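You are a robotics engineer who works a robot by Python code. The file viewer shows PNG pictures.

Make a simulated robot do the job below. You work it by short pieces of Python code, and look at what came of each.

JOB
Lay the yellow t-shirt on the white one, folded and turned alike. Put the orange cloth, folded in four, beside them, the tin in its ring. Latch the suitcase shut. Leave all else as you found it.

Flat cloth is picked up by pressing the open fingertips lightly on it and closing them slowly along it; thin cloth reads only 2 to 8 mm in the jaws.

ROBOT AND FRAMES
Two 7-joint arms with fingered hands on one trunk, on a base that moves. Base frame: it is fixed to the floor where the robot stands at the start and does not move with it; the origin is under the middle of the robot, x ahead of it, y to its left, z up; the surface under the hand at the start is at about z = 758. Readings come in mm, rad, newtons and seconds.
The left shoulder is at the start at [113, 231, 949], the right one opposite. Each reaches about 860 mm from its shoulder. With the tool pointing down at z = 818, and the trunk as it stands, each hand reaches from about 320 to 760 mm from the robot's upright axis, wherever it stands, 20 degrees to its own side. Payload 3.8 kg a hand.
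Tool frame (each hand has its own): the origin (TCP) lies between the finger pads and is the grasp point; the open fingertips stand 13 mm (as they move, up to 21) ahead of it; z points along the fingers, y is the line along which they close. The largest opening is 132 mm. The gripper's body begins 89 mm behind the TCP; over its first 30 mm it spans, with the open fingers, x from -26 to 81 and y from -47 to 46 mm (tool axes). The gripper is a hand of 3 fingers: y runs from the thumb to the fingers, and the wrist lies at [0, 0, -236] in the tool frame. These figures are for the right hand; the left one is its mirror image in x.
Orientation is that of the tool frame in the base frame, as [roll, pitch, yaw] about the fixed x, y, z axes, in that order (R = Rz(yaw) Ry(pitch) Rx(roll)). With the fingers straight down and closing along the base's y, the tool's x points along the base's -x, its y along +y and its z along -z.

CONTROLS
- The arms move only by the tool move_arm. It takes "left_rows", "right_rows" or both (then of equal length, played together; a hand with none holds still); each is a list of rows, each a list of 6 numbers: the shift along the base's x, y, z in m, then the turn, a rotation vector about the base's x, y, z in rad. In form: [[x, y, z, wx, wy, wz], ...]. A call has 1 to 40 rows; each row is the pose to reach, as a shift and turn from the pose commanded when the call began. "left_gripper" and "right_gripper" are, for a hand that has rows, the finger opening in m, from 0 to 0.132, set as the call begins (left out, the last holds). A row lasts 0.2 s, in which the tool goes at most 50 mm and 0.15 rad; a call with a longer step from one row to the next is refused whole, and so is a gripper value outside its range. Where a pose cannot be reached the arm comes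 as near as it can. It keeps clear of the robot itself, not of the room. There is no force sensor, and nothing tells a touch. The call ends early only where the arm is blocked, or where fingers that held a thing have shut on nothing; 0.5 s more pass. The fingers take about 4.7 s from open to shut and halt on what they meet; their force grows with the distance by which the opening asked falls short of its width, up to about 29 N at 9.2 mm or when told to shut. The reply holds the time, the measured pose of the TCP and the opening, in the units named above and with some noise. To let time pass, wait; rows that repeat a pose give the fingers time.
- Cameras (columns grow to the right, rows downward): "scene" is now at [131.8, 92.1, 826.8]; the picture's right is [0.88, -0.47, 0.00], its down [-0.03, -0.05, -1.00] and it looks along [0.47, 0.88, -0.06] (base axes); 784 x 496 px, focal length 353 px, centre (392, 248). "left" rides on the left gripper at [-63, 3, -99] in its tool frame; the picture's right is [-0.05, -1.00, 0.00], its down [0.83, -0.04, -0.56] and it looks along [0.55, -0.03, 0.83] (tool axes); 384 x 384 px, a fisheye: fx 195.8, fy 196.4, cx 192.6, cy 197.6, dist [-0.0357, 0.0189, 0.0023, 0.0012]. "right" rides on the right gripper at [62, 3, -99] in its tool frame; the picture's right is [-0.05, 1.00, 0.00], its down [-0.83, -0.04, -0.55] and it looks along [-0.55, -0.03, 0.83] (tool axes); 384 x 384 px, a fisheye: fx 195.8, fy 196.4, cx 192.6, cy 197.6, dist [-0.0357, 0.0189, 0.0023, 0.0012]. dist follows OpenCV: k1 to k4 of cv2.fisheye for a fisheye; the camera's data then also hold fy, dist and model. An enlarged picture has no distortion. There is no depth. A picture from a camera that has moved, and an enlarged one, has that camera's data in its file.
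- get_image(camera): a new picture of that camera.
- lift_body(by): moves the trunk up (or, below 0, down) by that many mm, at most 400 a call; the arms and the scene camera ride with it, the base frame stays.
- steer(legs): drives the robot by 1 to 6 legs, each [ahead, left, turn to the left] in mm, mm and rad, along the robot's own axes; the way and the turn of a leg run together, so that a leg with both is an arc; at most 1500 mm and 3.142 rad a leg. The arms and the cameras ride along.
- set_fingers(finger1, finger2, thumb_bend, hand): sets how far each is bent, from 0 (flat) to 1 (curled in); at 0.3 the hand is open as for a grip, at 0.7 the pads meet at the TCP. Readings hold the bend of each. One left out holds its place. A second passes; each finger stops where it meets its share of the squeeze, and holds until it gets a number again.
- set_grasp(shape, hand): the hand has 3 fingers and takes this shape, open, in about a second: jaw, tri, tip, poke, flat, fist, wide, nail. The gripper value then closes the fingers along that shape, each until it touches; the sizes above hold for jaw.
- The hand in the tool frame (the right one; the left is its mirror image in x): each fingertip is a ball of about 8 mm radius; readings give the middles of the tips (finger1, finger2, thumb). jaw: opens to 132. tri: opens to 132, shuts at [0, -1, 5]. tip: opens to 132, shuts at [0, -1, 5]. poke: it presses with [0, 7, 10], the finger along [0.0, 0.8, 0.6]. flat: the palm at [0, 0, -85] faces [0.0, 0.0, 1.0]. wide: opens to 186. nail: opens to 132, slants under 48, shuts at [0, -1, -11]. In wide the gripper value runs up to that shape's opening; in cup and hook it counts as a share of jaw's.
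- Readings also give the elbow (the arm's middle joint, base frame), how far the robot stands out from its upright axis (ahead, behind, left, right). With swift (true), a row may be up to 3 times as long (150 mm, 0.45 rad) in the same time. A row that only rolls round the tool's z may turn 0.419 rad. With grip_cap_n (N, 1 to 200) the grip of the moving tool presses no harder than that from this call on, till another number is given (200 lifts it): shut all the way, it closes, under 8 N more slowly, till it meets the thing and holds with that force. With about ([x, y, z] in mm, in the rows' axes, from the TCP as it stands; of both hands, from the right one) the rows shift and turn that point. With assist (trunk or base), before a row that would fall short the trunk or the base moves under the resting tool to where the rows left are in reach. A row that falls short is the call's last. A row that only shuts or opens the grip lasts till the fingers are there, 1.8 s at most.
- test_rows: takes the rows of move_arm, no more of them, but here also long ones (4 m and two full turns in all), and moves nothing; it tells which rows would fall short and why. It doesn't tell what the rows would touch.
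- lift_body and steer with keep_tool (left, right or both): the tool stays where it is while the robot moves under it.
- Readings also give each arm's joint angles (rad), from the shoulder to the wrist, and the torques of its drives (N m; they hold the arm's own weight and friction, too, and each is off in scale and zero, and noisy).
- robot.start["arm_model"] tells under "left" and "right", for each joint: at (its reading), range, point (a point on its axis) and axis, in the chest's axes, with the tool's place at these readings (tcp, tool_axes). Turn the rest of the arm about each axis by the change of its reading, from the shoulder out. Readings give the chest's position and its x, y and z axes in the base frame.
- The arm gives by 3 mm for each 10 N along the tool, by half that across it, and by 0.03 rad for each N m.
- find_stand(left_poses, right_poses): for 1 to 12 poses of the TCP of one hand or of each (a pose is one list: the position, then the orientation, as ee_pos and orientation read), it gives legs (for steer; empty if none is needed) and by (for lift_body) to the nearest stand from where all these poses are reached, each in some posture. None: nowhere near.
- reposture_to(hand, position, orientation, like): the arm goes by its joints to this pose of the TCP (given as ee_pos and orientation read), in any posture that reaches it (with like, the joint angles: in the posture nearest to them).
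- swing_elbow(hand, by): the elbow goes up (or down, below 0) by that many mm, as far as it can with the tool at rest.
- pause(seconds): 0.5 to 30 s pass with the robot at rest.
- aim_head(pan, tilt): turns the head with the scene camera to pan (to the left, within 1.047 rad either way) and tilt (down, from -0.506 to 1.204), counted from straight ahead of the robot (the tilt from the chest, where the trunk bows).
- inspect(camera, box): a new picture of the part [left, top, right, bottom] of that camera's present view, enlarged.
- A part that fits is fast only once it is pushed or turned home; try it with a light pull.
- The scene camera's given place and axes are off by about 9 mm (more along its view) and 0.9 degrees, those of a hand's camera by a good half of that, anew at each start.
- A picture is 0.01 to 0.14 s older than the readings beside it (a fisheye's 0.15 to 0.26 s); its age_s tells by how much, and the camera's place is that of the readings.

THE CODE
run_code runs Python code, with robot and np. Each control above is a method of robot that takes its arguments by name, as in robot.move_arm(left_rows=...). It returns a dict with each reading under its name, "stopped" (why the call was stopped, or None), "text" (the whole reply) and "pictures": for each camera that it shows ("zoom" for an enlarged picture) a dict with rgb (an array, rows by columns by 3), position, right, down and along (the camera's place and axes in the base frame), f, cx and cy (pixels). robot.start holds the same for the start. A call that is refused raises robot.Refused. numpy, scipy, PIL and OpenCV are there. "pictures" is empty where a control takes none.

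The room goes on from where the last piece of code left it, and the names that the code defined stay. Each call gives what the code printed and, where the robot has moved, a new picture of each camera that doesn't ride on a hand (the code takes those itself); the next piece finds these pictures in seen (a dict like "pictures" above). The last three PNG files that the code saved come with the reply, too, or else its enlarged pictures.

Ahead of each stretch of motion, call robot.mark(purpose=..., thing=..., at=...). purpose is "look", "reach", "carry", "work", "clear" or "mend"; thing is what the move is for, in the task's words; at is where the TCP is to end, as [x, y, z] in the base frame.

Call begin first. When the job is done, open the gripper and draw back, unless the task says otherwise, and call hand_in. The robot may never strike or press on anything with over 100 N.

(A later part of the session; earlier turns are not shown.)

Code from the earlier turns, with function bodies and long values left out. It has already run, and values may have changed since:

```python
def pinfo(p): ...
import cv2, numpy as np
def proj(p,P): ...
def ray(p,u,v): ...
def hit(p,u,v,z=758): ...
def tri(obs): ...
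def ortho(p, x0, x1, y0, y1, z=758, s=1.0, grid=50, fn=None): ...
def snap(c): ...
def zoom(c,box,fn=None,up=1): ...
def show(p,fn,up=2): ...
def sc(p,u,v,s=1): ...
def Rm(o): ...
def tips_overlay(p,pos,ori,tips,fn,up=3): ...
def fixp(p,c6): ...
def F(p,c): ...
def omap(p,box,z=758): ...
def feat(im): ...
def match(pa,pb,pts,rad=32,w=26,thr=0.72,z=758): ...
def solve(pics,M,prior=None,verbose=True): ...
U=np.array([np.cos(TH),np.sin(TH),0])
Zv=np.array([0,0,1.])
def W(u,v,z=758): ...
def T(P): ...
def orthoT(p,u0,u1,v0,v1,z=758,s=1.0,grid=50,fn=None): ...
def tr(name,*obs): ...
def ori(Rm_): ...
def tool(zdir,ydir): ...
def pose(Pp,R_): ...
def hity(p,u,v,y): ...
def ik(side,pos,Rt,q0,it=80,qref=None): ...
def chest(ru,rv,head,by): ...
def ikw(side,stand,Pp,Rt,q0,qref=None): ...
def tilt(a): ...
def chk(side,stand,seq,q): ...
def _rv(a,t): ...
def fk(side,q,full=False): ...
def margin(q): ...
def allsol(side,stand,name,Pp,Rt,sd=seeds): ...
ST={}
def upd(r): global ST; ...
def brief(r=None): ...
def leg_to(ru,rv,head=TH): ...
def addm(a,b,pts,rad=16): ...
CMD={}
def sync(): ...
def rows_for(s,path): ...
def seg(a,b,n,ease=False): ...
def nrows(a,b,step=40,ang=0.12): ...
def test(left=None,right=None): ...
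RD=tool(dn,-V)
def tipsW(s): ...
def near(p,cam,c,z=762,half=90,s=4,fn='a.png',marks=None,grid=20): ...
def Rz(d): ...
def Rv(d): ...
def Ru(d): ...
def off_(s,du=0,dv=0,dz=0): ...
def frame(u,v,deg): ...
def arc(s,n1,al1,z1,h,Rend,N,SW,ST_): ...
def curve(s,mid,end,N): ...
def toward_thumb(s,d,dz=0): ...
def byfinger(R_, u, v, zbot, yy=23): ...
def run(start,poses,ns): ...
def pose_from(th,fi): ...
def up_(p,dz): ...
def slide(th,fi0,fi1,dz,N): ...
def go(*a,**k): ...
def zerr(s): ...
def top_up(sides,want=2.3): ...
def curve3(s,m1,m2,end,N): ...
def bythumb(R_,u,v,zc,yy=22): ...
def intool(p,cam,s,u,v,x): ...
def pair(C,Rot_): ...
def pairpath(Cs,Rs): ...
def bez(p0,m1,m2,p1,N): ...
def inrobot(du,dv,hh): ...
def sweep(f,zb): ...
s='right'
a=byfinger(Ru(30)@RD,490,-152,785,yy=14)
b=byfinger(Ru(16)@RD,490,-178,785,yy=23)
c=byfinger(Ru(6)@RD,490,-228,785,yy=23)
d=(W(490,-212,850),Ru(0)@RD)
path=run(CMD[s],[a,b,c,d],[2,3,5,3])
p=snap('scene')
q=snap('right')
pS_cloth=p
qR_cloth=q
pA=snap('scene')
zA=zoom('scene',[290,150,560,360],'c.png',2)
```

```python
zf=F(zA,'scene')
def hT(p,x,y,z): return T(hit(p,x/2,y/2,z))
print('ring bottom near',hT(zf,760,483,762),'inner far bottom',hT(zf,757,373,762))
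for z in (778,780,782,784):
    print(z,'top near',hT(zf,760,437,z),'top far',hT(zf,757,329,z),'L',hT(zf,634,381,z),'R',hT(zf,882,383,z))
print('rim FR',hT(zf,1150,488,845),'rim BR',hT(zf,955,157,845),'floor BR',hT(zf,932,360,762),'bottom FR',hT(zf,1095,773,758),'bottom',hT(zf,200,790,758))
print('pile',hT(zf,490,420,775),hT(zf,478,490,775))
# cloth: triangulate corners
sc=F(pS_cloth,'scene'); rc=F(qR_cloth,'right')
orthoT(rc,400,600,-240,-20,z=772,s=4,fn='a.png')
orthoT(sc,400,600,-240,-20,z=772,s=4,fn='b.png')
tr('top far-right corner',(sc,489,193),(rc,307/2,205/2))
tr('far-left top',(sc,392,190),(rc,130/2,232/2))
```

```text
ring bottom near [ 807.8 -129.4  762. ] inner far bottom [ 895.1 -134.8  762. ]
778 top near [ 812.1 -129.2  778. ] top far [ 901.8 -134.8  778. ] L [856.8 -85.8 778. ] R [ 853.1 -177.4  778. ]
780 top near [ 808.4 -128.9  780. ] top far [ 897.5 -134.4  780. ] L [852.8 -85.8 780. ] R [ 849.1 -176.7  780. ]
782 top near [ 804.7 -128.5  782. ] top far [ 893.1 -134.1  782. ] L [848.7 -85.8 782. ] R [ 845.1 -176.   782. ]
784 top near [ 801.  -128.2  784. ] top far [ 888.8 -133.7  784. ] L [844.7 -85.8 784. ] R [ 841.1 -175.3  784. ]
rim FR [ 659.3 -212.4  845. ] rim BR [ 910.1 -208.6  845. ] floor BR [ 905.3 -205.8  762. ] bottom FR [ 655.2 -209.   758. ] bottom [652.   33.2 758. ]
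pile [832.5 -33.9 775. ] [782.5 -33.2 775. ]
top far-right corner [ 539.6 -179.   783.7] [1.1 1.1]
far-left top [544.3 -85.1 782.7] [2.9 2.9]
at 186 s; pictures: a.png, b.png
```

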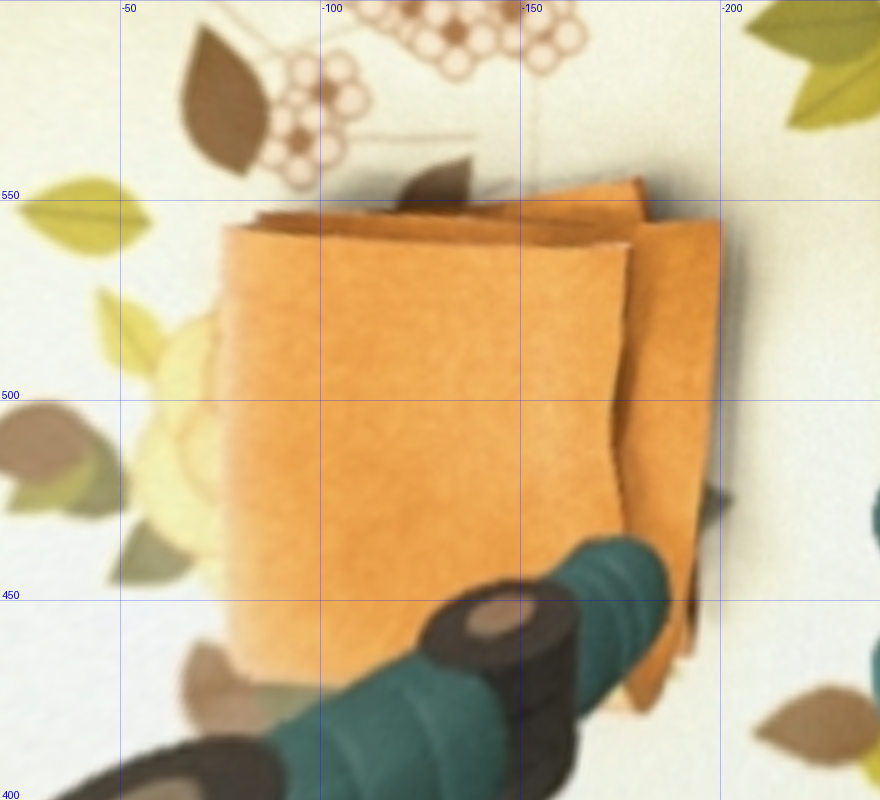

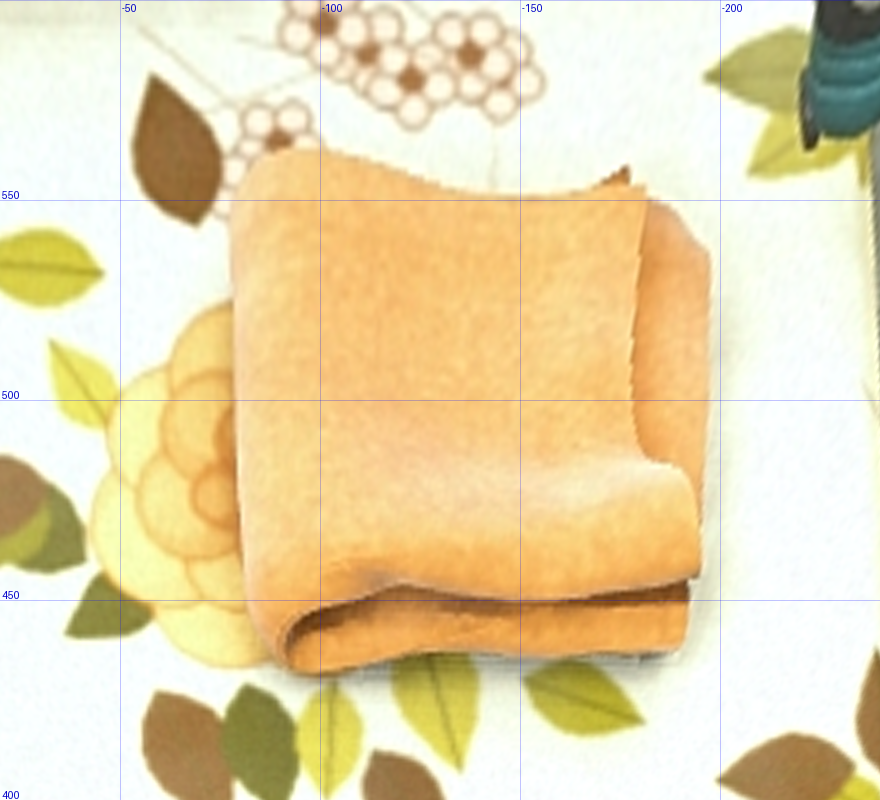

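```python
s='right'
Rg=Ru(-9)@RD
pre=bythumb(Rg,488,-67,797,yy=28)
print(T(pre[0]))
path=curve3(s,W(490,-170,858),pre[0]+35*Zv,pre,7)
test(right=path+[up_(pre,-30)])
robot.mark(purpose='reach',thing='orange cloth',at=[float(x) for x in pre[0]-28*Zv])
r=go(None,path,None,42)
print([T(t) for t in tipsW(s)])
q=snap('right'); near(q,'right',(488,-110),z=772,fn='b.png',marks=tipsW(s)); show(q,'c.png')
```

```text
[488.  -94.  805.3]
every row is in reach
right fingertips at the last pose, as now bent (base frame): [[513.0, -29.0, 773.0], [489.0, -33.0, 774.0], [493.0, 15.0, 768.0]]
right err [-0.3  0.4  0.3] ang 0.002 tips [[11.7, 29.0, 6.0], [-12.4, 29.5, 4.9], [-0.4, -29.8, 4.0]] tq [14.56, 4.25, 4.74, 0.35, -0.13, 0.06, -0.06]
EXTRA ["right joints allow a turn about the tool's z of: [2.967, -2.793]"]
t 188.1 stopped None base [105.6, -65.2, 0.165] chest [92.0, -70.2, 1183.0]
  left [479.6 235.  899.9] z [ 0. -0. -1.] y [-1.  0. -0.] w 23.0 q [ 1.17  1.45 -1.2   2.05  1.53 -1.34 -2.26]
  right [487.7 -93.6 805.6] z [ 0.   -0.15 -0.99] y [ 0.   -0.99  0.15] w 40.9 q [ 1.68  0.39 -1.78  1.57 -1.58  1.22 -0.06]
[array([ 499.4, -123.2,  804.2]), array([ 475.3, -123.5,  805.3]), array([487.2, -64.8, 797. ])]
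at 188 s; pictures: scene, b.png, c.png
```

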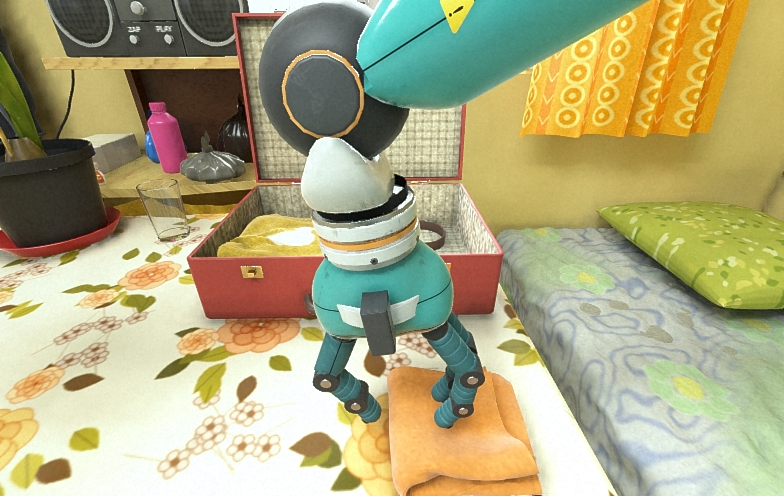

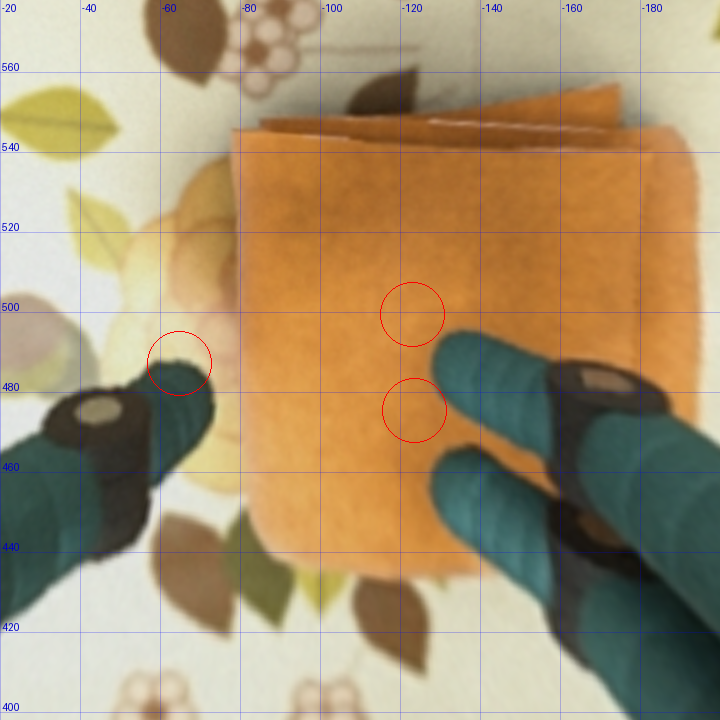

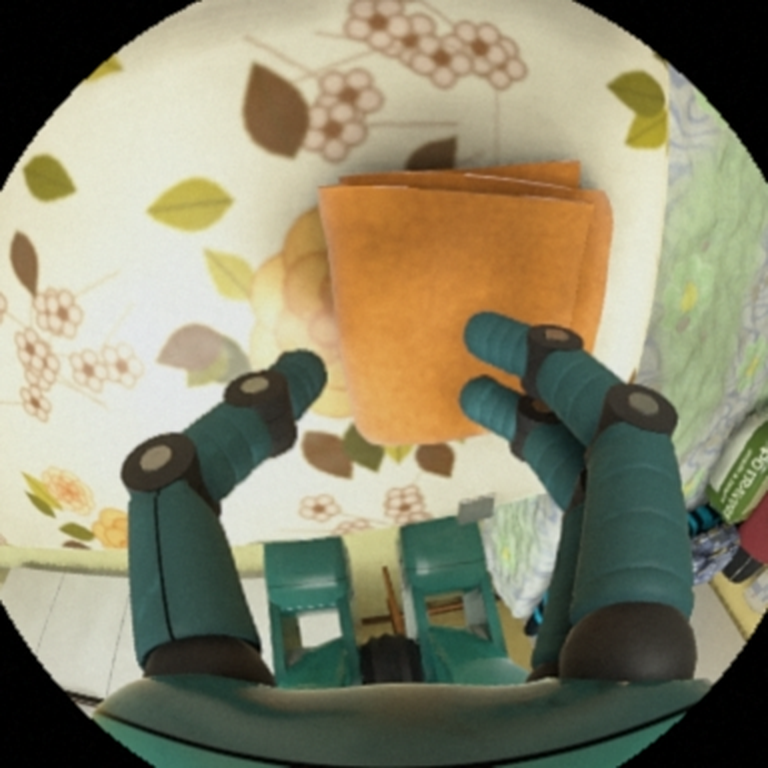

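```python
dn_=(CMD[s][0]+W(2,-5,-29),Rg)
path=run(CMD[s],[(CMD[s][0]+W(2,-5,-18),Rg),dn_],[1,2])
r=go(None,path,quiet=True)
print(zerr(s),[T(t) for t in tipsW(s)],ST['right_fingertips'],ST['right_joint torques'])
q=snap('right'); show(q,'c.png'); zoom('scene',[310,340,560,496],'a.png')
```

```text
EXTRA ["right joints allow a turn about the tool's z of: [3.142, -2.793]"]
2.169081616493031 [array([ 501.7, -128.3,  777.9]), array([ 477.6, -128.4,  778.3]), array([489.5, -69.7, 769.8])] [[11.7, 29.4, 5.3], [-12.4, 29.5, 4.9], [-0.4, -29.8, 4.0]] [12.69, 3.64, 3.2, 0.44, 0.03, -0.18, -0.07]
at 189 s; pictures: scene, c.png, a.png
```

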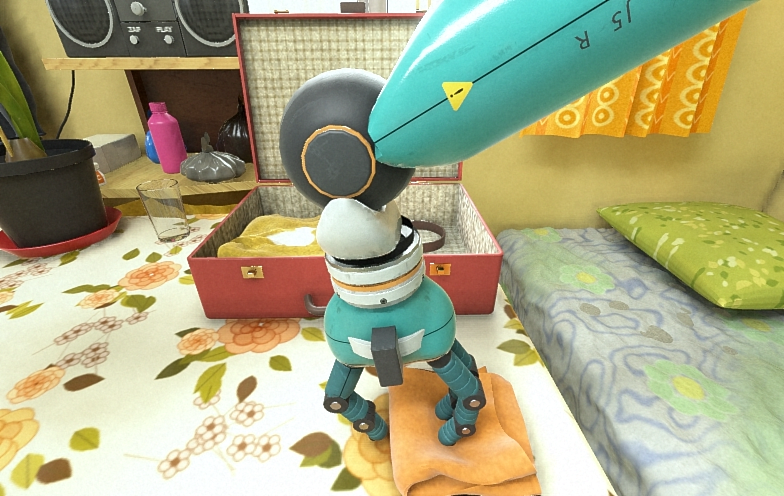

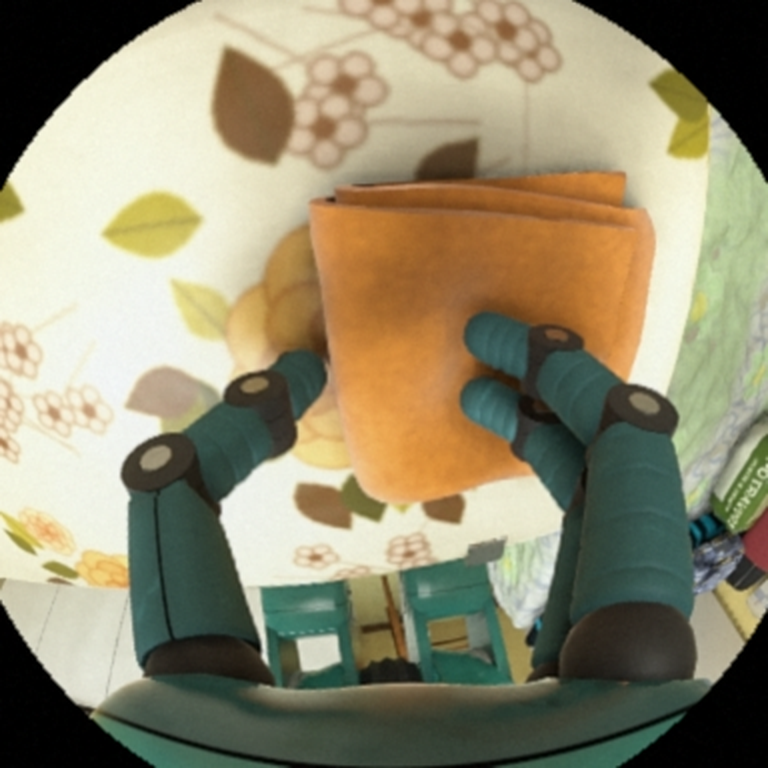

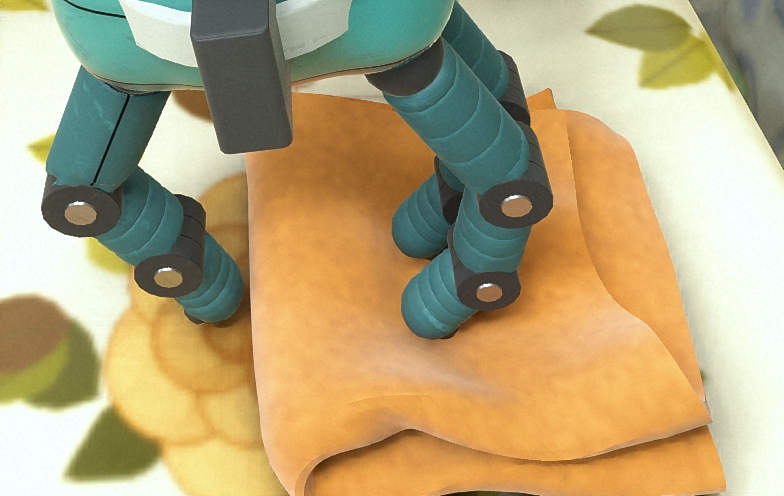

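```python
f0=CMD[s][0]+CMD[s][1]@np.array([0,29.4,5.]); print(T(f0))
path=[]
for i in range(1,9):
    yy=max(29.4-2.75*i,10.0); R_=Ru(-9-6*min(i,7)/7)@RD
    path.append((f0-0.1*i*Zv-R_@np.array([0,yy,5.]),R_))
robot.mark(purpose='reach',thing='orange cloth',at=[float(x) for x in path[-1][0]])
r=go(None,path,None,0)
print(zerr(s),[T(t) for t in tipsW(s)])
q=snap('right'); show(q,'c.png'); zoom('scene',[330,340,560,496],'a.png')
```

```text
[ 490.  -128.8  776. ]
right err [0.3 0.9 3.6] ang 0.002 tips [[12.1, 11.4, 5.9], [-12.4, 12.1, 5.9], [-0.2, -18.1, 6.1]] tq [12.29, 3.38, 2.88, -0.18, -0.1, -0.31, -0.04]
EXTRA ["right joints allow a turn about the tool's z of: [3.142, -2.793]"]
t 191.3 stopped None base [105.6, -65.3, 0.165] chest [91.2, -70.4, 1183.0]
  left [479.2 235.  899.9] z [ 0. -0. -1.] y [-1.  0. -0.] w 23.0 q [ 1.17  1.45 -1.2   2.05  1.53 -1.34 -2.26]
  right [ 490.3 -117.   781. ] z [ 0.   -0.26 -0.97] y [-0.   -0.97  0.26] w 5.9 q [ 1.65  0.34 -1.84  1.5  -1.6   1.26 -0.07]
3.5669113668657246 [array([ 502.4, -129.6,  778.3]), array([ 477.9, -130.2,  778.4]), array([ 490.1, -101.1,  770.4])]
at 191 s; pictures: scene, c.png, a.png
```

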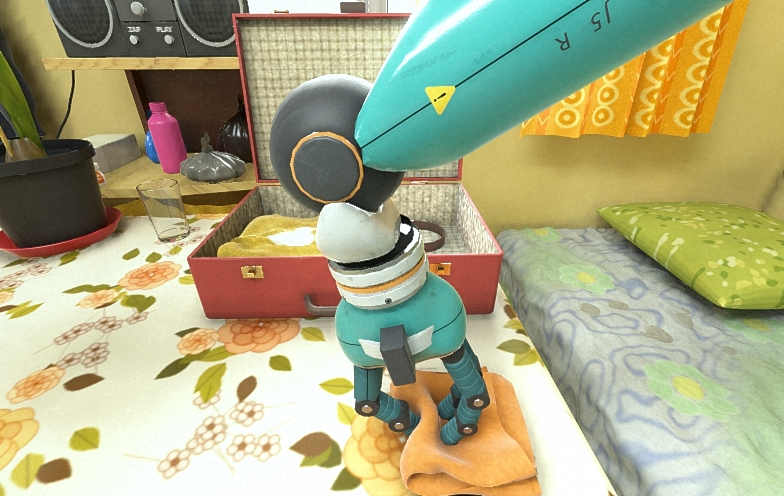

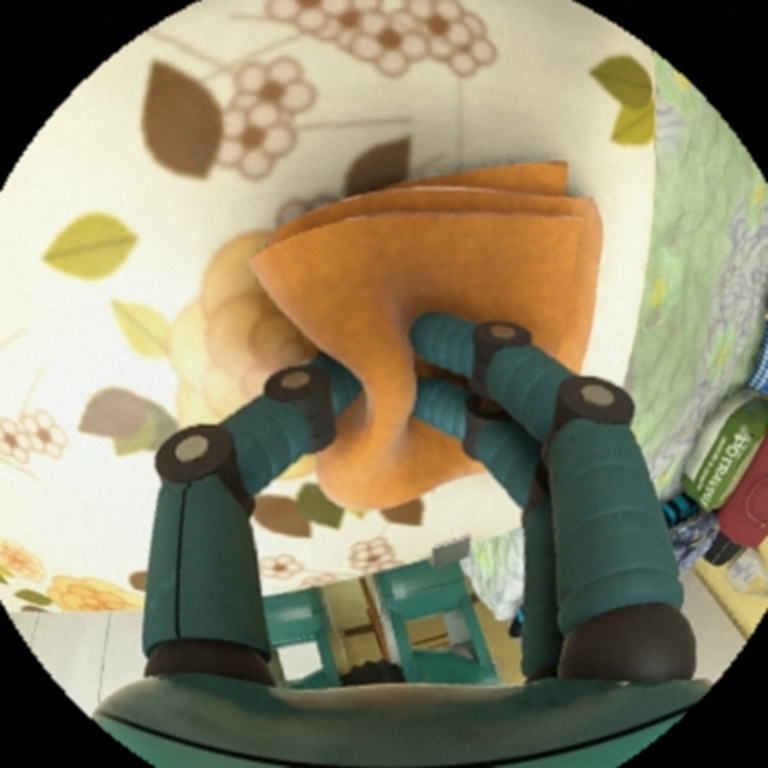

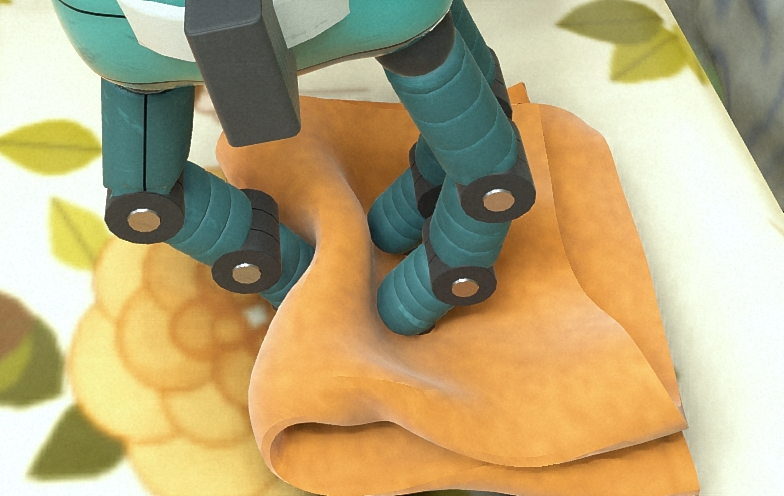

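```python
a=(CMD[s][0]+4*Zv,CMD[s][1]); 
pth=[a,a]
CM=CMD[s]; CMD[s]=a
end=(W(500,-160,900),Ru(-12)@RD)
pth+=curve3(s,W(490,-120,815),W(490,-160,850),end,7)
CMD[s]=CM
robot.mark(purpose='carry',thing='orange cloth',at=[float(x) for x in end[0]])
r=go(None,pth,None,0)
q=snap('right'); show(q,'c.png'); zoom('scene',[380,230,640,450],'a.png')
```

```text
right err [-0.6  0.2  0.4] ang 0.004 tips [[12.6, 9.4, 4.7], [-11.9, 7.7, 5.5], [0.8, -13.8, 4.4]] tq [14.49, 3.84, 5.15, -1.14, -0.06, 0.26, -0.02]
EXTRA ["right joints allow a turn about the tool's z of: [3.142, -2.793]"]
t 193.7 stopped None base [105.6, -65.2, 0.165] chest [91.6, -70.2, 1183.2]
  left [479.6 235.1 899.7] z [ 0. -0. -1.] y [-1.  0. -0.] w 23.0 q [ 1.17  1.45 -1.2   2.05  1.53 -1.34 -2.26]
  right [ 499.4 -159.8  900.4] z [-0.   -0.21 -0.98] y [ 0.   -0.98  0.21] w 6.7 q [ 1.82  0.63 -1.74  1.76 -1.46  1.33 -0.13]
at 194 s; pictures: scene, c.png, a.png
```

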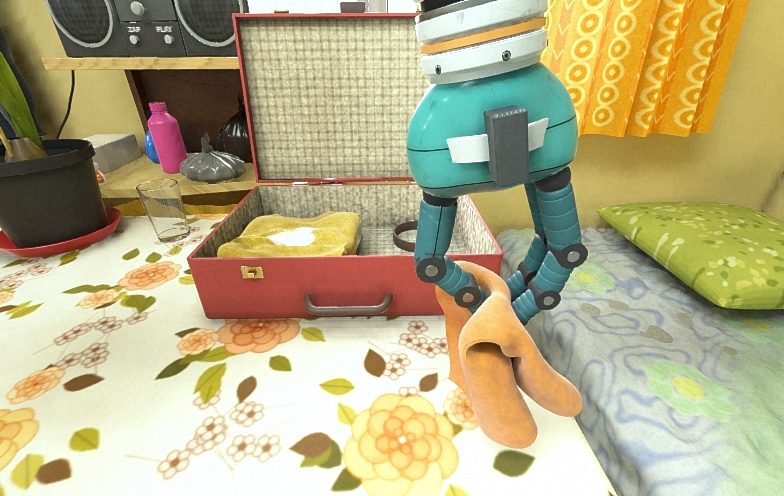

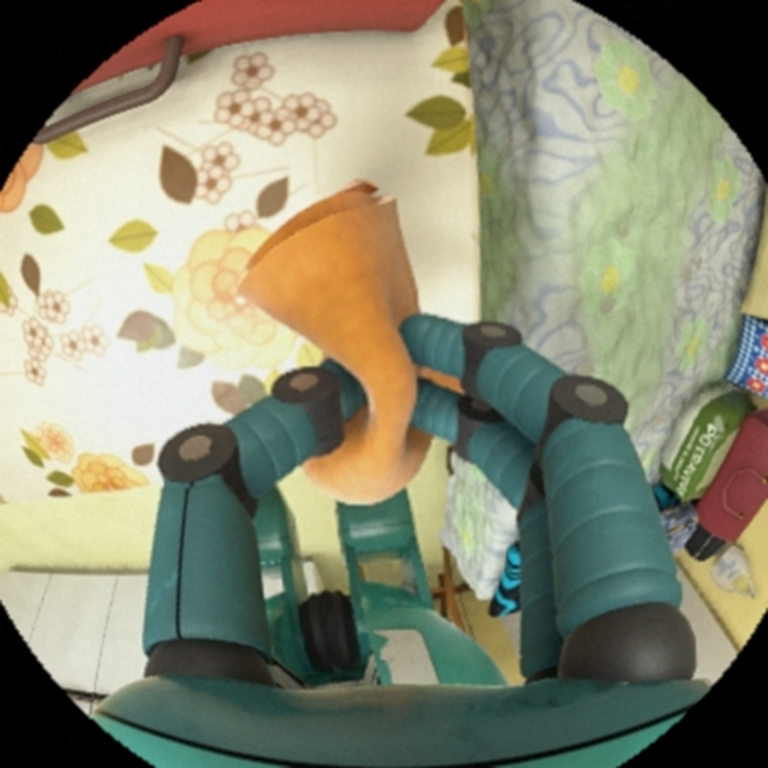

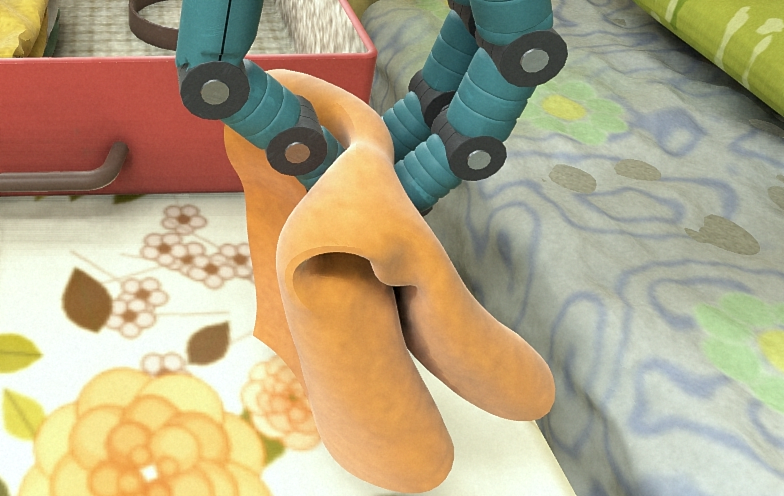

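```python
z1=F(zoom('scene',[380,230,640,450]),'scene'); z2=F(zoom('right',[100,70,240,210],'b.png',2),'right'); rc=F(q,'right')
for nm,(x,y) in dict(far=(255,336),nearlow=(410,490),nearup=(530,418)).items():
    for uu in (445,460,530,545): print(nm,uu,end=' '); d=ray(z1,x,y); o=np.asarray(z1['position']); k=(uu-o@U)/(d@U); print(T(o+k*d))
print(ST['trunk travel left (down, up)'])
for by in (0,-60,-90,-120):
    print('by',by)
    for nm,P_,R_ in [('above',W(735,-170,945),Ru(-25)@RD),('touch',W(735,-165,850),Ru(-25)@RD),('end',W(735,-112,783),Ru(-15)@RD)]:
        allsol('right',(92.6,-82.1,0.165,by),nm,P_,R_,[np.array(ST['right_joint angles'])])
```

```text
far 445 [ 445.  -115.4  885.9]
far 460 [ 460.  -118.9  868.3]
far 530 [ 530.  -135.1  785.8]
far 545 [ 545.  -138.6  768.2]
nearlow 445 [ 445. -167.  818.]
nearlow 460 [ 460.  -176.   793.2]
nearlow 530 [ 530.  -217.5  677.4]
nearlow 545 [ 545.  -226.4  652.6]
nearup 445 [ 445.  -195.3  851.4]
nearup 460 [ 460.  -207.1  830.1]
nearup 530 [ 530.  -262.5  730.7]
nearup 545 [ 545.  -274.4  709.4]
[-481.0, 1.0]
by 0
r above
r touch
r end
by -60
r above
r touch
r end
by -90
r above
r touch
r end
by -120
r above
r touch
r end
at 194 s; pictures: b.png
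```

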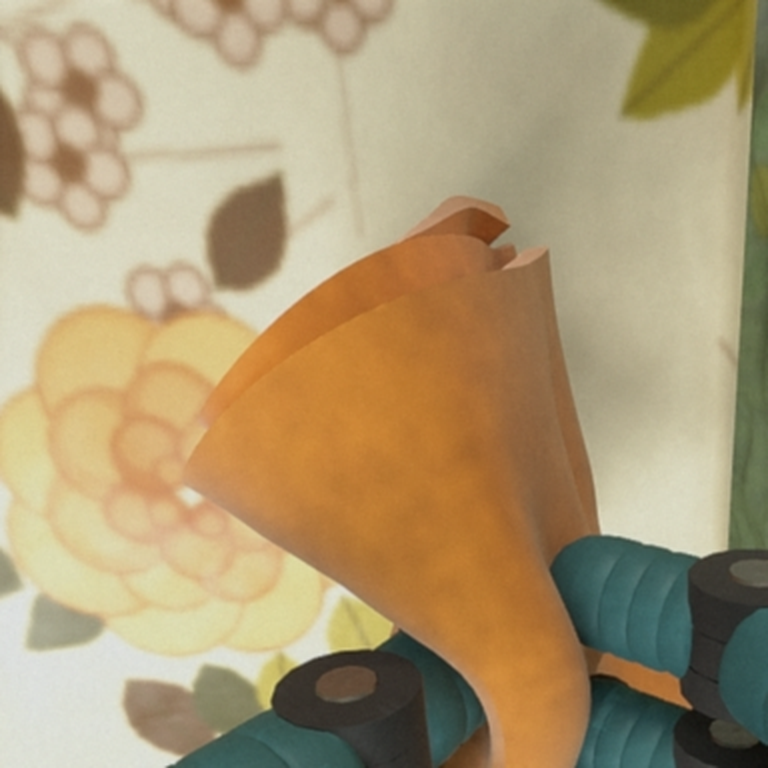

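```python
print(chest(92.6,-82.1,0.165,0), ST['chest position'],ST['chest axes'])
allsol('right',(92.6,-82.1,0.165,0),'cur',*CMD['right'],[np.array(ST['right_joint angles'])])
poses=[(W(735,-170,945),Ru(-25)@RD),(W(735,-165,850),Ru(-25)@RD),(W(735,-112,783),Ru(-15)@RD)]
test(right=poses)
print(robot.find_stand(right_poses=[[float(x) for x in list(a)+list(ori(b))] for a,b in poses])['text'])
```

```text
(array([  89.46973596,  -67.43378303, 1182.7       ]), array([[ 0.97841148, -0.16425233,  0.12542786],
       [ 0.16291908,  0.98641836,  0.02088548],
       [-0.12715484,  0.        ,  0.99188288]])) [91.6, -70.2, 1183.2] [[0.9783, 0.1659, -0.124], [-0.1672, 0.9859, 0.0], [0.1223, 0.0208, 0.9923]]
r cur
      [ 1.82  0.63 -1.74  1.76 -1.46  1.33 -0.14] m 0.67 elbow [ 431.  -373.8 1255.7]
right hand would fall short: row 1, 2, 3 (row 1: the arm is stretched; short by 45.0 mm and 0.035 rad; the last pose is in reach with the trunk moved by -100.0 mm; with assist the robot looks for a place from which the rows are in reach)
right fingertips at the last pose, as now bent (base frame): [[757.0, 10.0, 781.0], [733.0, 7.0, 780.0], [741.0, 30.0, 776.0]]
legs: [[0.0, 0.0, 0.524]]
by: -100.0
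at 194 s; pictures: scene
```

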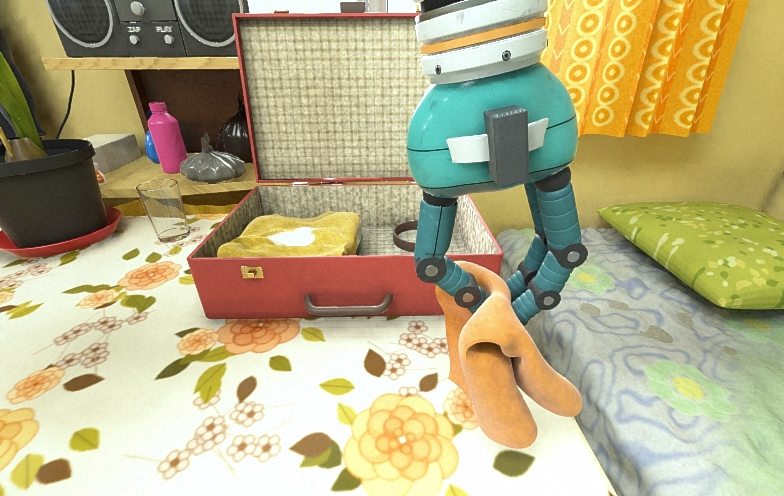

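```python
def projP(p,X):
    d=X-np.asarray(p['position']); x,y,z=d@p['right'],d@p['down'],d@p['along']
    return p['cx']+p['f']*x/z, p['cy']+p['f']*y/z
d=ray(z1,255,336); o=np.asarray(z1['position'])
for uu in (500,510,520,530,540):
    X=o+d*(uu-o@U)/(d@U); print(T(X),np.round(2*np.array(projP(z2,X))))
zl=zoom('left',[0,60,200,260],'a.png',2); show(snap('left'),'b.png')
q0=np.array(ST['right_joint angles'])
def wdist(side,stand,P_,R_):
    c,Rc=chest(*stand); am=robot.start['arm_model'][side]
    return None
for by in (-120,-160,-200):
  for pit in (0,6,12):
    out=[]
    for nm,P_,R_ in [('above',W(720,-170,965),Ru(-12)@RD),('touch',W(735,-160,865),Ru(-20)@RD),('end',W(735,-112,783),Ru(-15)@RD)]:
        q,e,a=ikw('right',(92.6,-82.1,0.165,by),P_,Rv(pit)@R_,q0,qref=q0); out.append((round(float(e),1),round(float(q[3]),2)))
    print(by,pit,out)
```

```text
[ 500.  -128.2  821.2] [307. 521.]
[ 510.  -130.5  809.4] [309. 457.]
[ 520.  -132.8  797.6] [311. 397.]
[ 530.  -135.1  785.8] [313. 339.]
[ 540.  -137.5  774.1] [315. 284.]
-120 0 [(0.4, 0.69), (1.2, 0.38), (13.5, 0.03)]
-120 6 [(0.2, 0.92), (0.3, 0.73), (0.6, 0.52)]
-120 12 [(0.1, 1.11), (0.2, 0.94), (0.3, 0.8)]
-160 0 [(0.3, 0.73), (0.5, 0.6), (1.0, 0.41)]
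-160 6 [(0.2, 0.95), (0.2, 0.85), (0.3, 0.75)]
-160 12 [(0.1, 1.13), (0.1, 1.04), (0.2, 0.95)]
-200 0 [(0.3, 0.74), (0.4, 0.71), (0.4, 0.64)]
-200 6 [(0.2, 0.95), (0.2, 0.93), (0.2, 0.88)]
-200 12 [(0.1, 1.13), (0.1, 1.1), (0.1, 1.06)]
at 194 s; pictures: a.png, b.png
```

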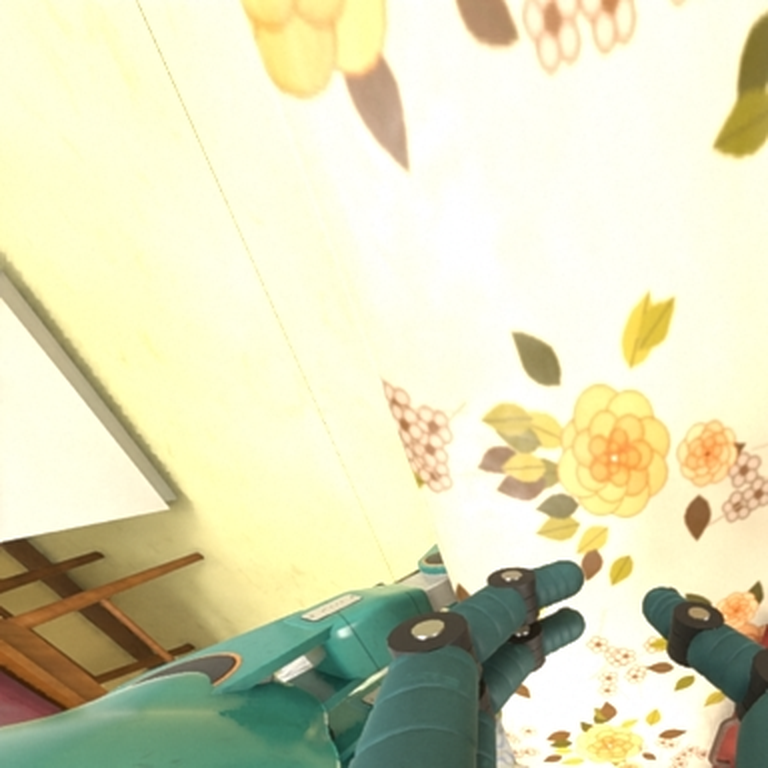

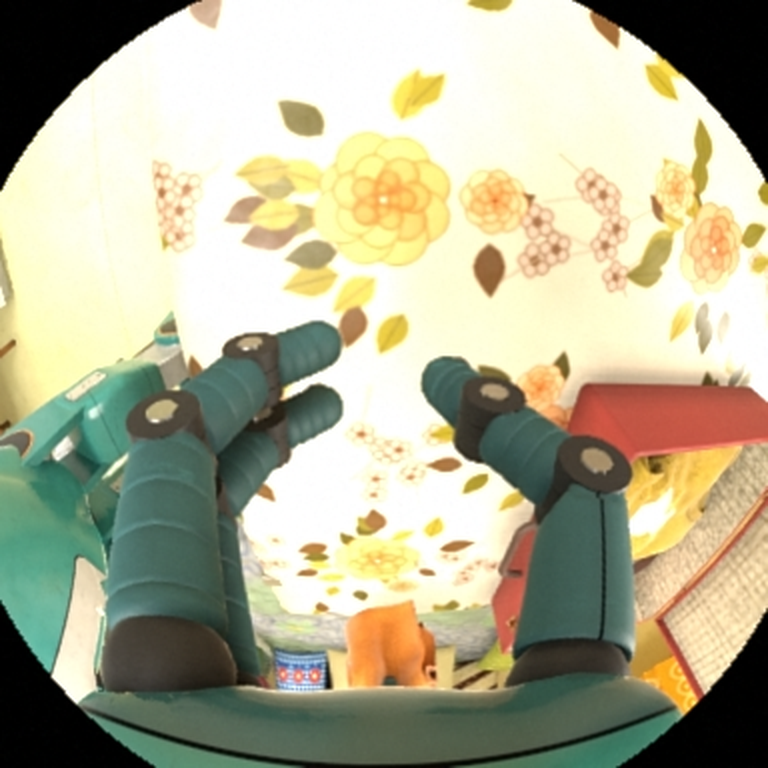

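```python
zl=F(zoom('left',[160,285,230,355],'a.png',2),'left')
for uu in (500,510,520,530,540):
    X=o+d*(uu-o@U)/(d@U); print(T(X),np.round(2*np.array(projP(zl,X))))
print(np.round(2*np.array(projP(zl,np.array(ST['right_ee_pos'])))))
```

```text
[ 500.  -128.2  821.2] [367. 217.]
[ 510.  -130.5  809.4] [398. 178.]
[ 520.  -132.8  797.6] [428. 142.]
[ 530.  -135.1  785.8] [456. 108.]
[ 540.  -137.5  774.1] [482.  76.]
[365. 602.]
at 194 s; pictures: a.png
```

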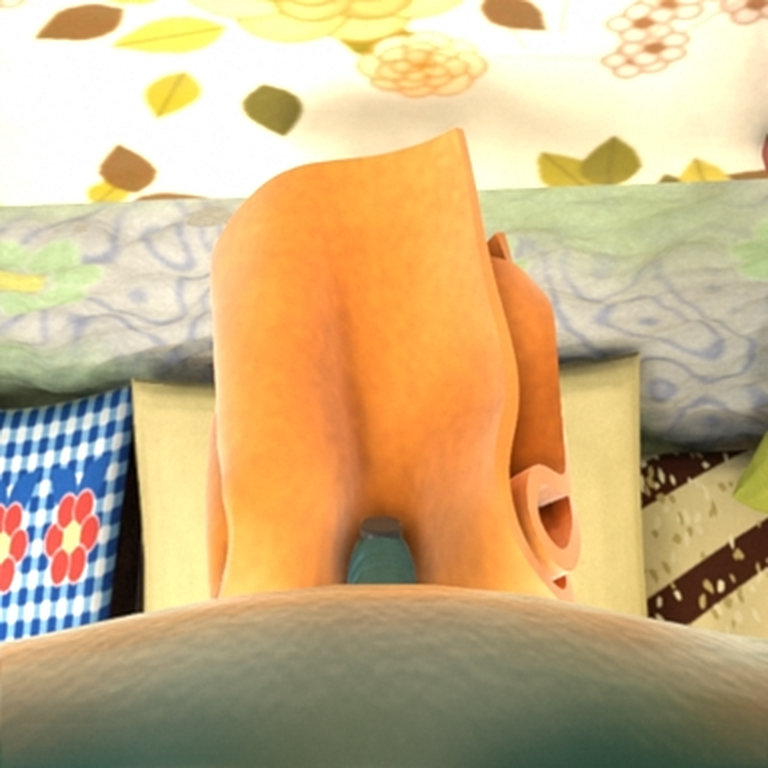

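```python
print(ST['stands out'])
robot.mark(purpose='carry',thing='orange cloth',at=[float(x) for x in W(733,-108,790)])
r=upd(robot.lift_body(by=-170,keep_tool='both')); print(r['text'][:300]); brief(); print(ST['stands out'],ST['head pan, tilt'])
Rp=lambda a,pit=5: Rv(pit)@Ru(a)@RD
sync()
p=snap('scene'); show(p,'a.png'); print(T(F(p,'scene')['position']))
P1=(W(735,-238,925),Rp(-12))
path=curve3('right',W(560,-225,920),W(715,-290,930),P1,9)
path2=run(P1,[(W(733,-170,905),Rp(-15)),(W(732,-140,850),Rp(-15)),(W(732,-108,792),Rp(-12,3))],[3,3,4])
test(right=path+path2)
```

```text
[500.0, 280.0, 600.0, 350.0]
time: 196.9
left_ee_pos: [432.1, 314.6, 901.0]
left_orientation: [-3.138, 0.002, -1.4]
left_grip_width: 23.0
left_shape: jaw
left_bend: [0.63, 0.63, 0.63]
left_fingertips: [[-11.8, 19.8, 4.6], [11.6, 20.2, 5.3], [-0.2, -20.5, 4.2]]
left_joint angles: [1.696, 1.869, -0.787, 2.248, 1.972, -1.658, -2.2
t 196.9 stopped None base [105.6, -65.2, 0.165] chest [161.4, -58.4, 1011.4]
  left [480.2 234.8 901. ] z [ 0.  0. -1.] y [-1.  0. -0.] w 23.0 q [ 1.7   1.87 -0.79  2.25  1.97 -1.66 -2.24]
  right [ 500.4 -159.9  901.2] z [-0.   -0.21 -0.98] y [ 0.   -0.98  0.21] w 6.7 q [ 2.45  0.91 -1.44  2.   -1.18  1.69  0.02]
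[500.0, 290.0, 610.0, 380.0] [0.002, 0.501]
[281.2 -82.2 847.5]
every row is in reach
right fingertips at the last pose, as now bent (base frame): [[753.0, 14.0, 788.0], [729.0, 10.0, 787.0], [737.0, 34.0, 784.0]]
at 197 s; pictures: scene, a.png
```

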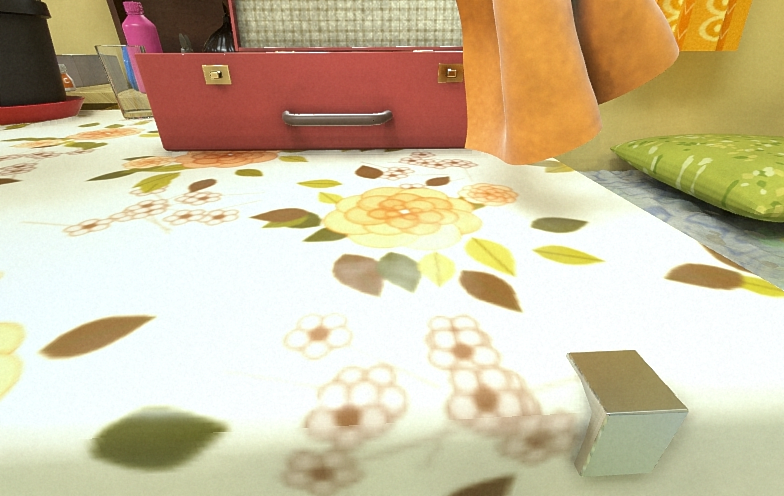

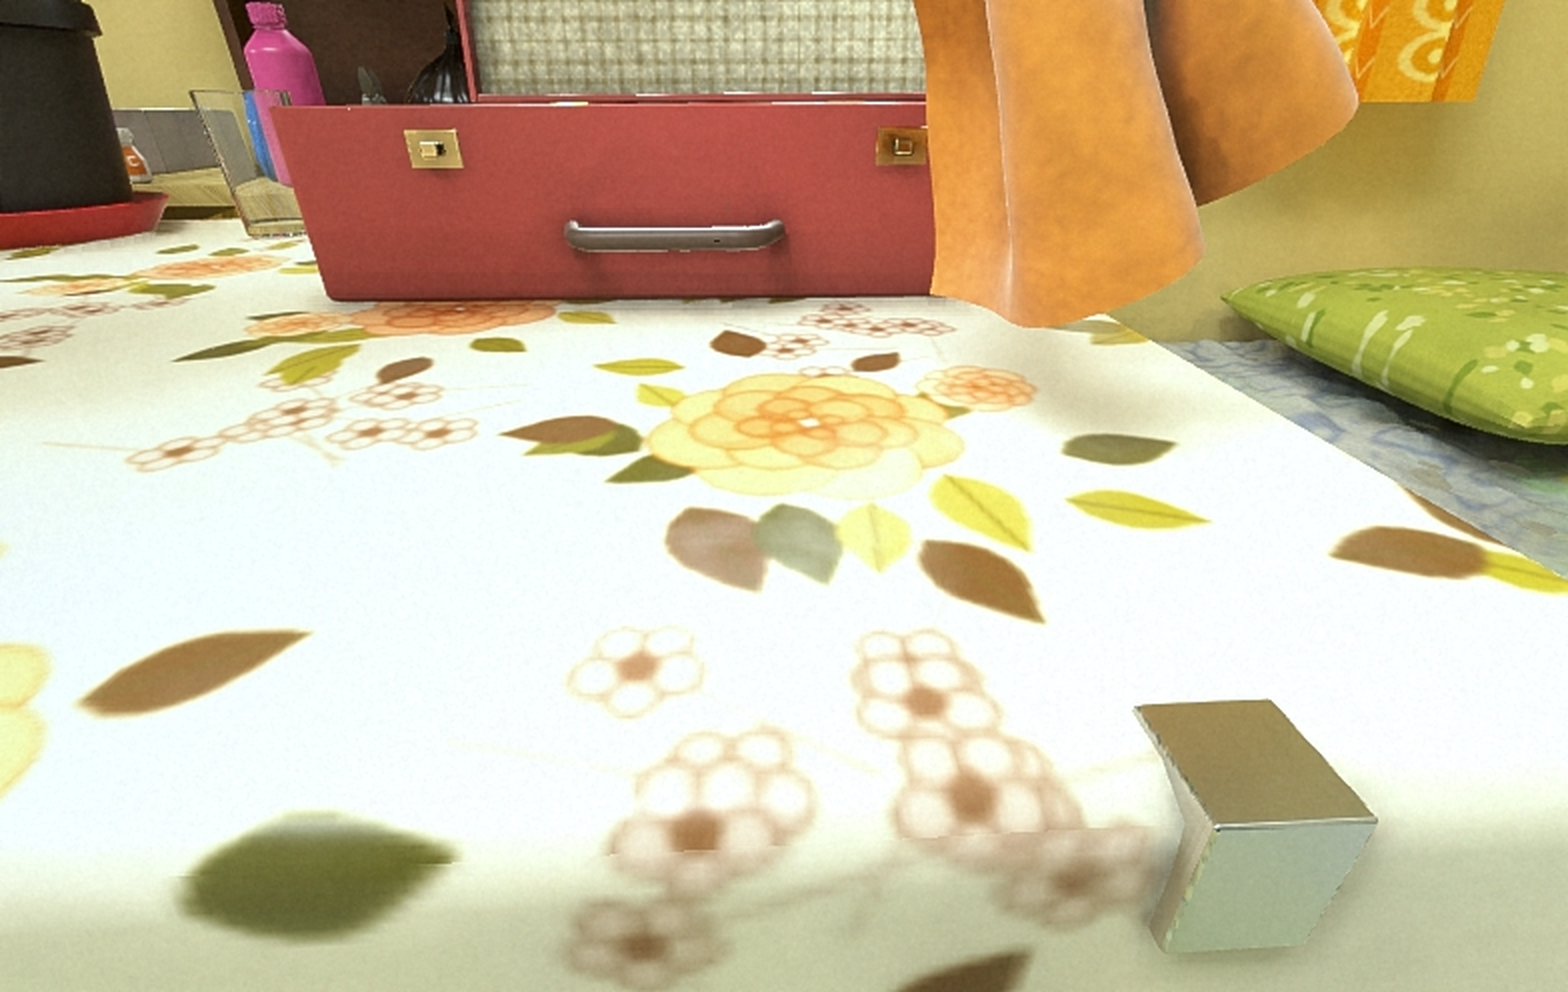

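```python
P1=(W(735,-225,918),Rp(-13))
path=curve3('right',W(550,-245,920),W(730,-310,930),P1,10)
path+=run(P1,[(W(733,-168,903),Rp(-15))],[3])
r=go(None,path)
q=snap('right'); show(q,'c.png'); near(q,'right',(745,-120),z=765,half=120,s=3,fn='b.png',marks=tipsW('right'))
```

```text
right err [-1.2 -0.1 -1. ] ang 0.007 tips [[12.6, 9.4, 4.7], [-11.9, 7.7, 5.5], [0.0, -12.9, 3.8]] tq [17.29, 4.26, 4.53, -1.16, -0.31, 0.02, -0.01]
EXTRA ["right joints allow a turn about the tool's z of: [3.665, -2.269]"]
t 200.3 stopped None base [105.6, -65.2, 0.165] chest [161.4, -58.5, 1011.5]
  left [480.  234.6 899.9] z [ 0.  0. -1.] y [-1.    0.01 -0.  ] w 23.0 q [ 1.7   1.87 -0.79  2.25  1.97 -1.66 -2.24]
  right [ 731.8 -168.1  902. ] z [ 0.09 -0.25 -0.96] y [-0.02 -0.97  0.25] w 6.7 q [ 2.37  0.62 -1.52  1.03 -1.49  1.75 -0.68]
at 200 s; pictures: scene, c.png, b.png
```

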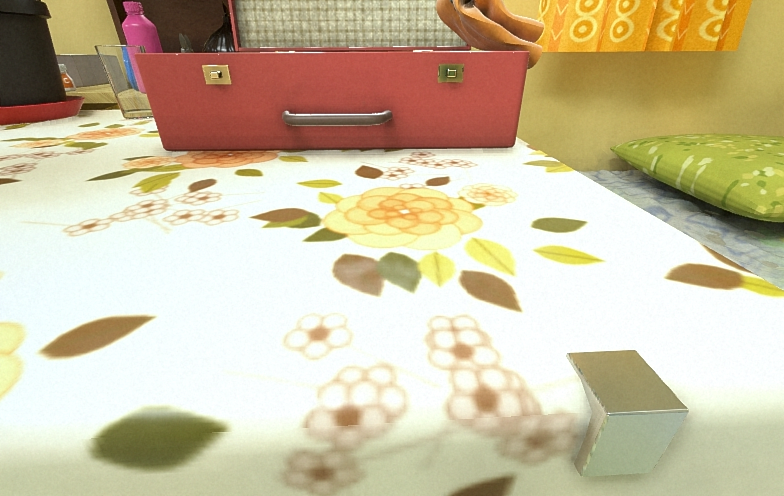

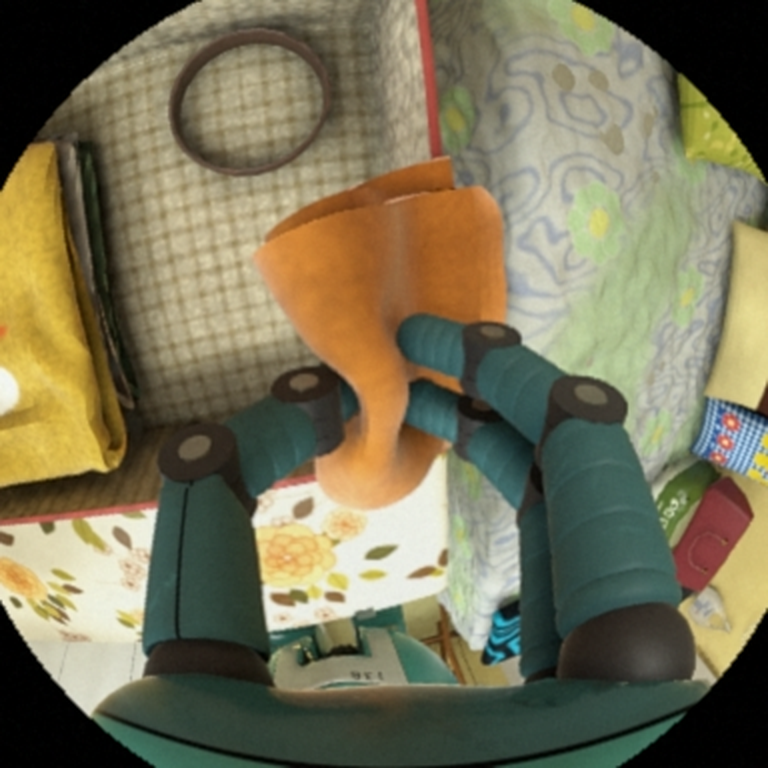

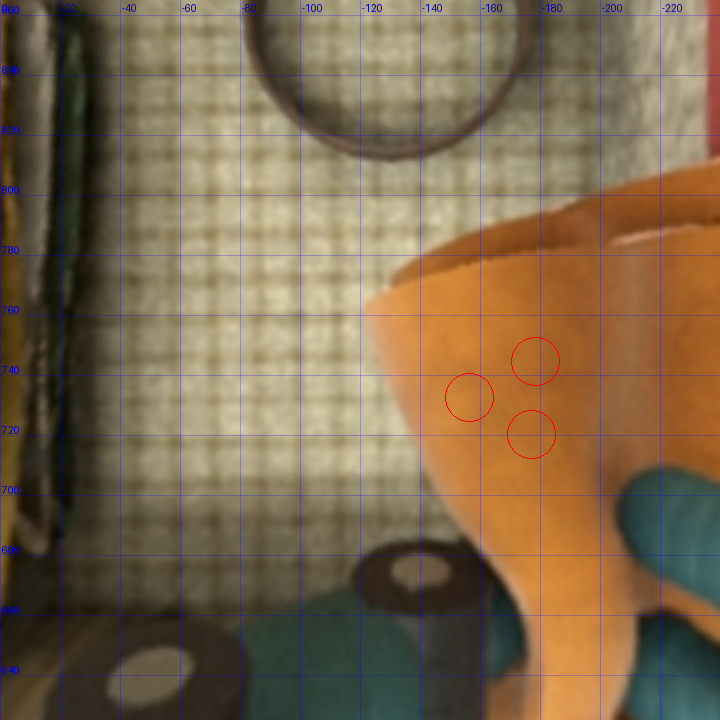

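```python
end=(W(733,-107,793),Rp(-12,3))
path=curve3('right',W(733,-135,885),W(733,-112,850),end,9)
r=go(None,path)
q=snap('right'); show(q,'c.png'); near(q,'right',(745,-120),z=772,half=110,s=3,fn='b.png',marks=tipsW('right'))
```

```text
right err [-1.1  0.2  1.3] ang 0.004 tips [[11.9, 7.5, 3.9], [-11.9, 7.7, 5.5], [-0.4, -13.7, 4.2]] tq [15.22, 3.18, 2.9, -0.58, -0.04, -0.06, 0.02]
EXTRA ["right joints allow a turn about the tool's z of: [3.665, -2.269]"]
t 202.6 stopped None base [105.6, -65.2, 0.165] chest [160.9, -58.4, 1011.6]
  left [479.7 234.8 900. ] z [ 0.  0. -1.] y [-1.    0.01 -0.  ] w 23.0 q [ 1.7   1.87 -0.79  2.25  1.97 -1.66 -2.24]
  right [ 731.9 -106.8  794.3] z [ 0.05 -0.21 -0.98] y [-0.01 -0.98  0.21] w 6.7 q [ 2.22  0.43 -1.54  0.88 -1.52  1.61 -0.65]
at 203 s; pictures: scene, c.png, b.png
```

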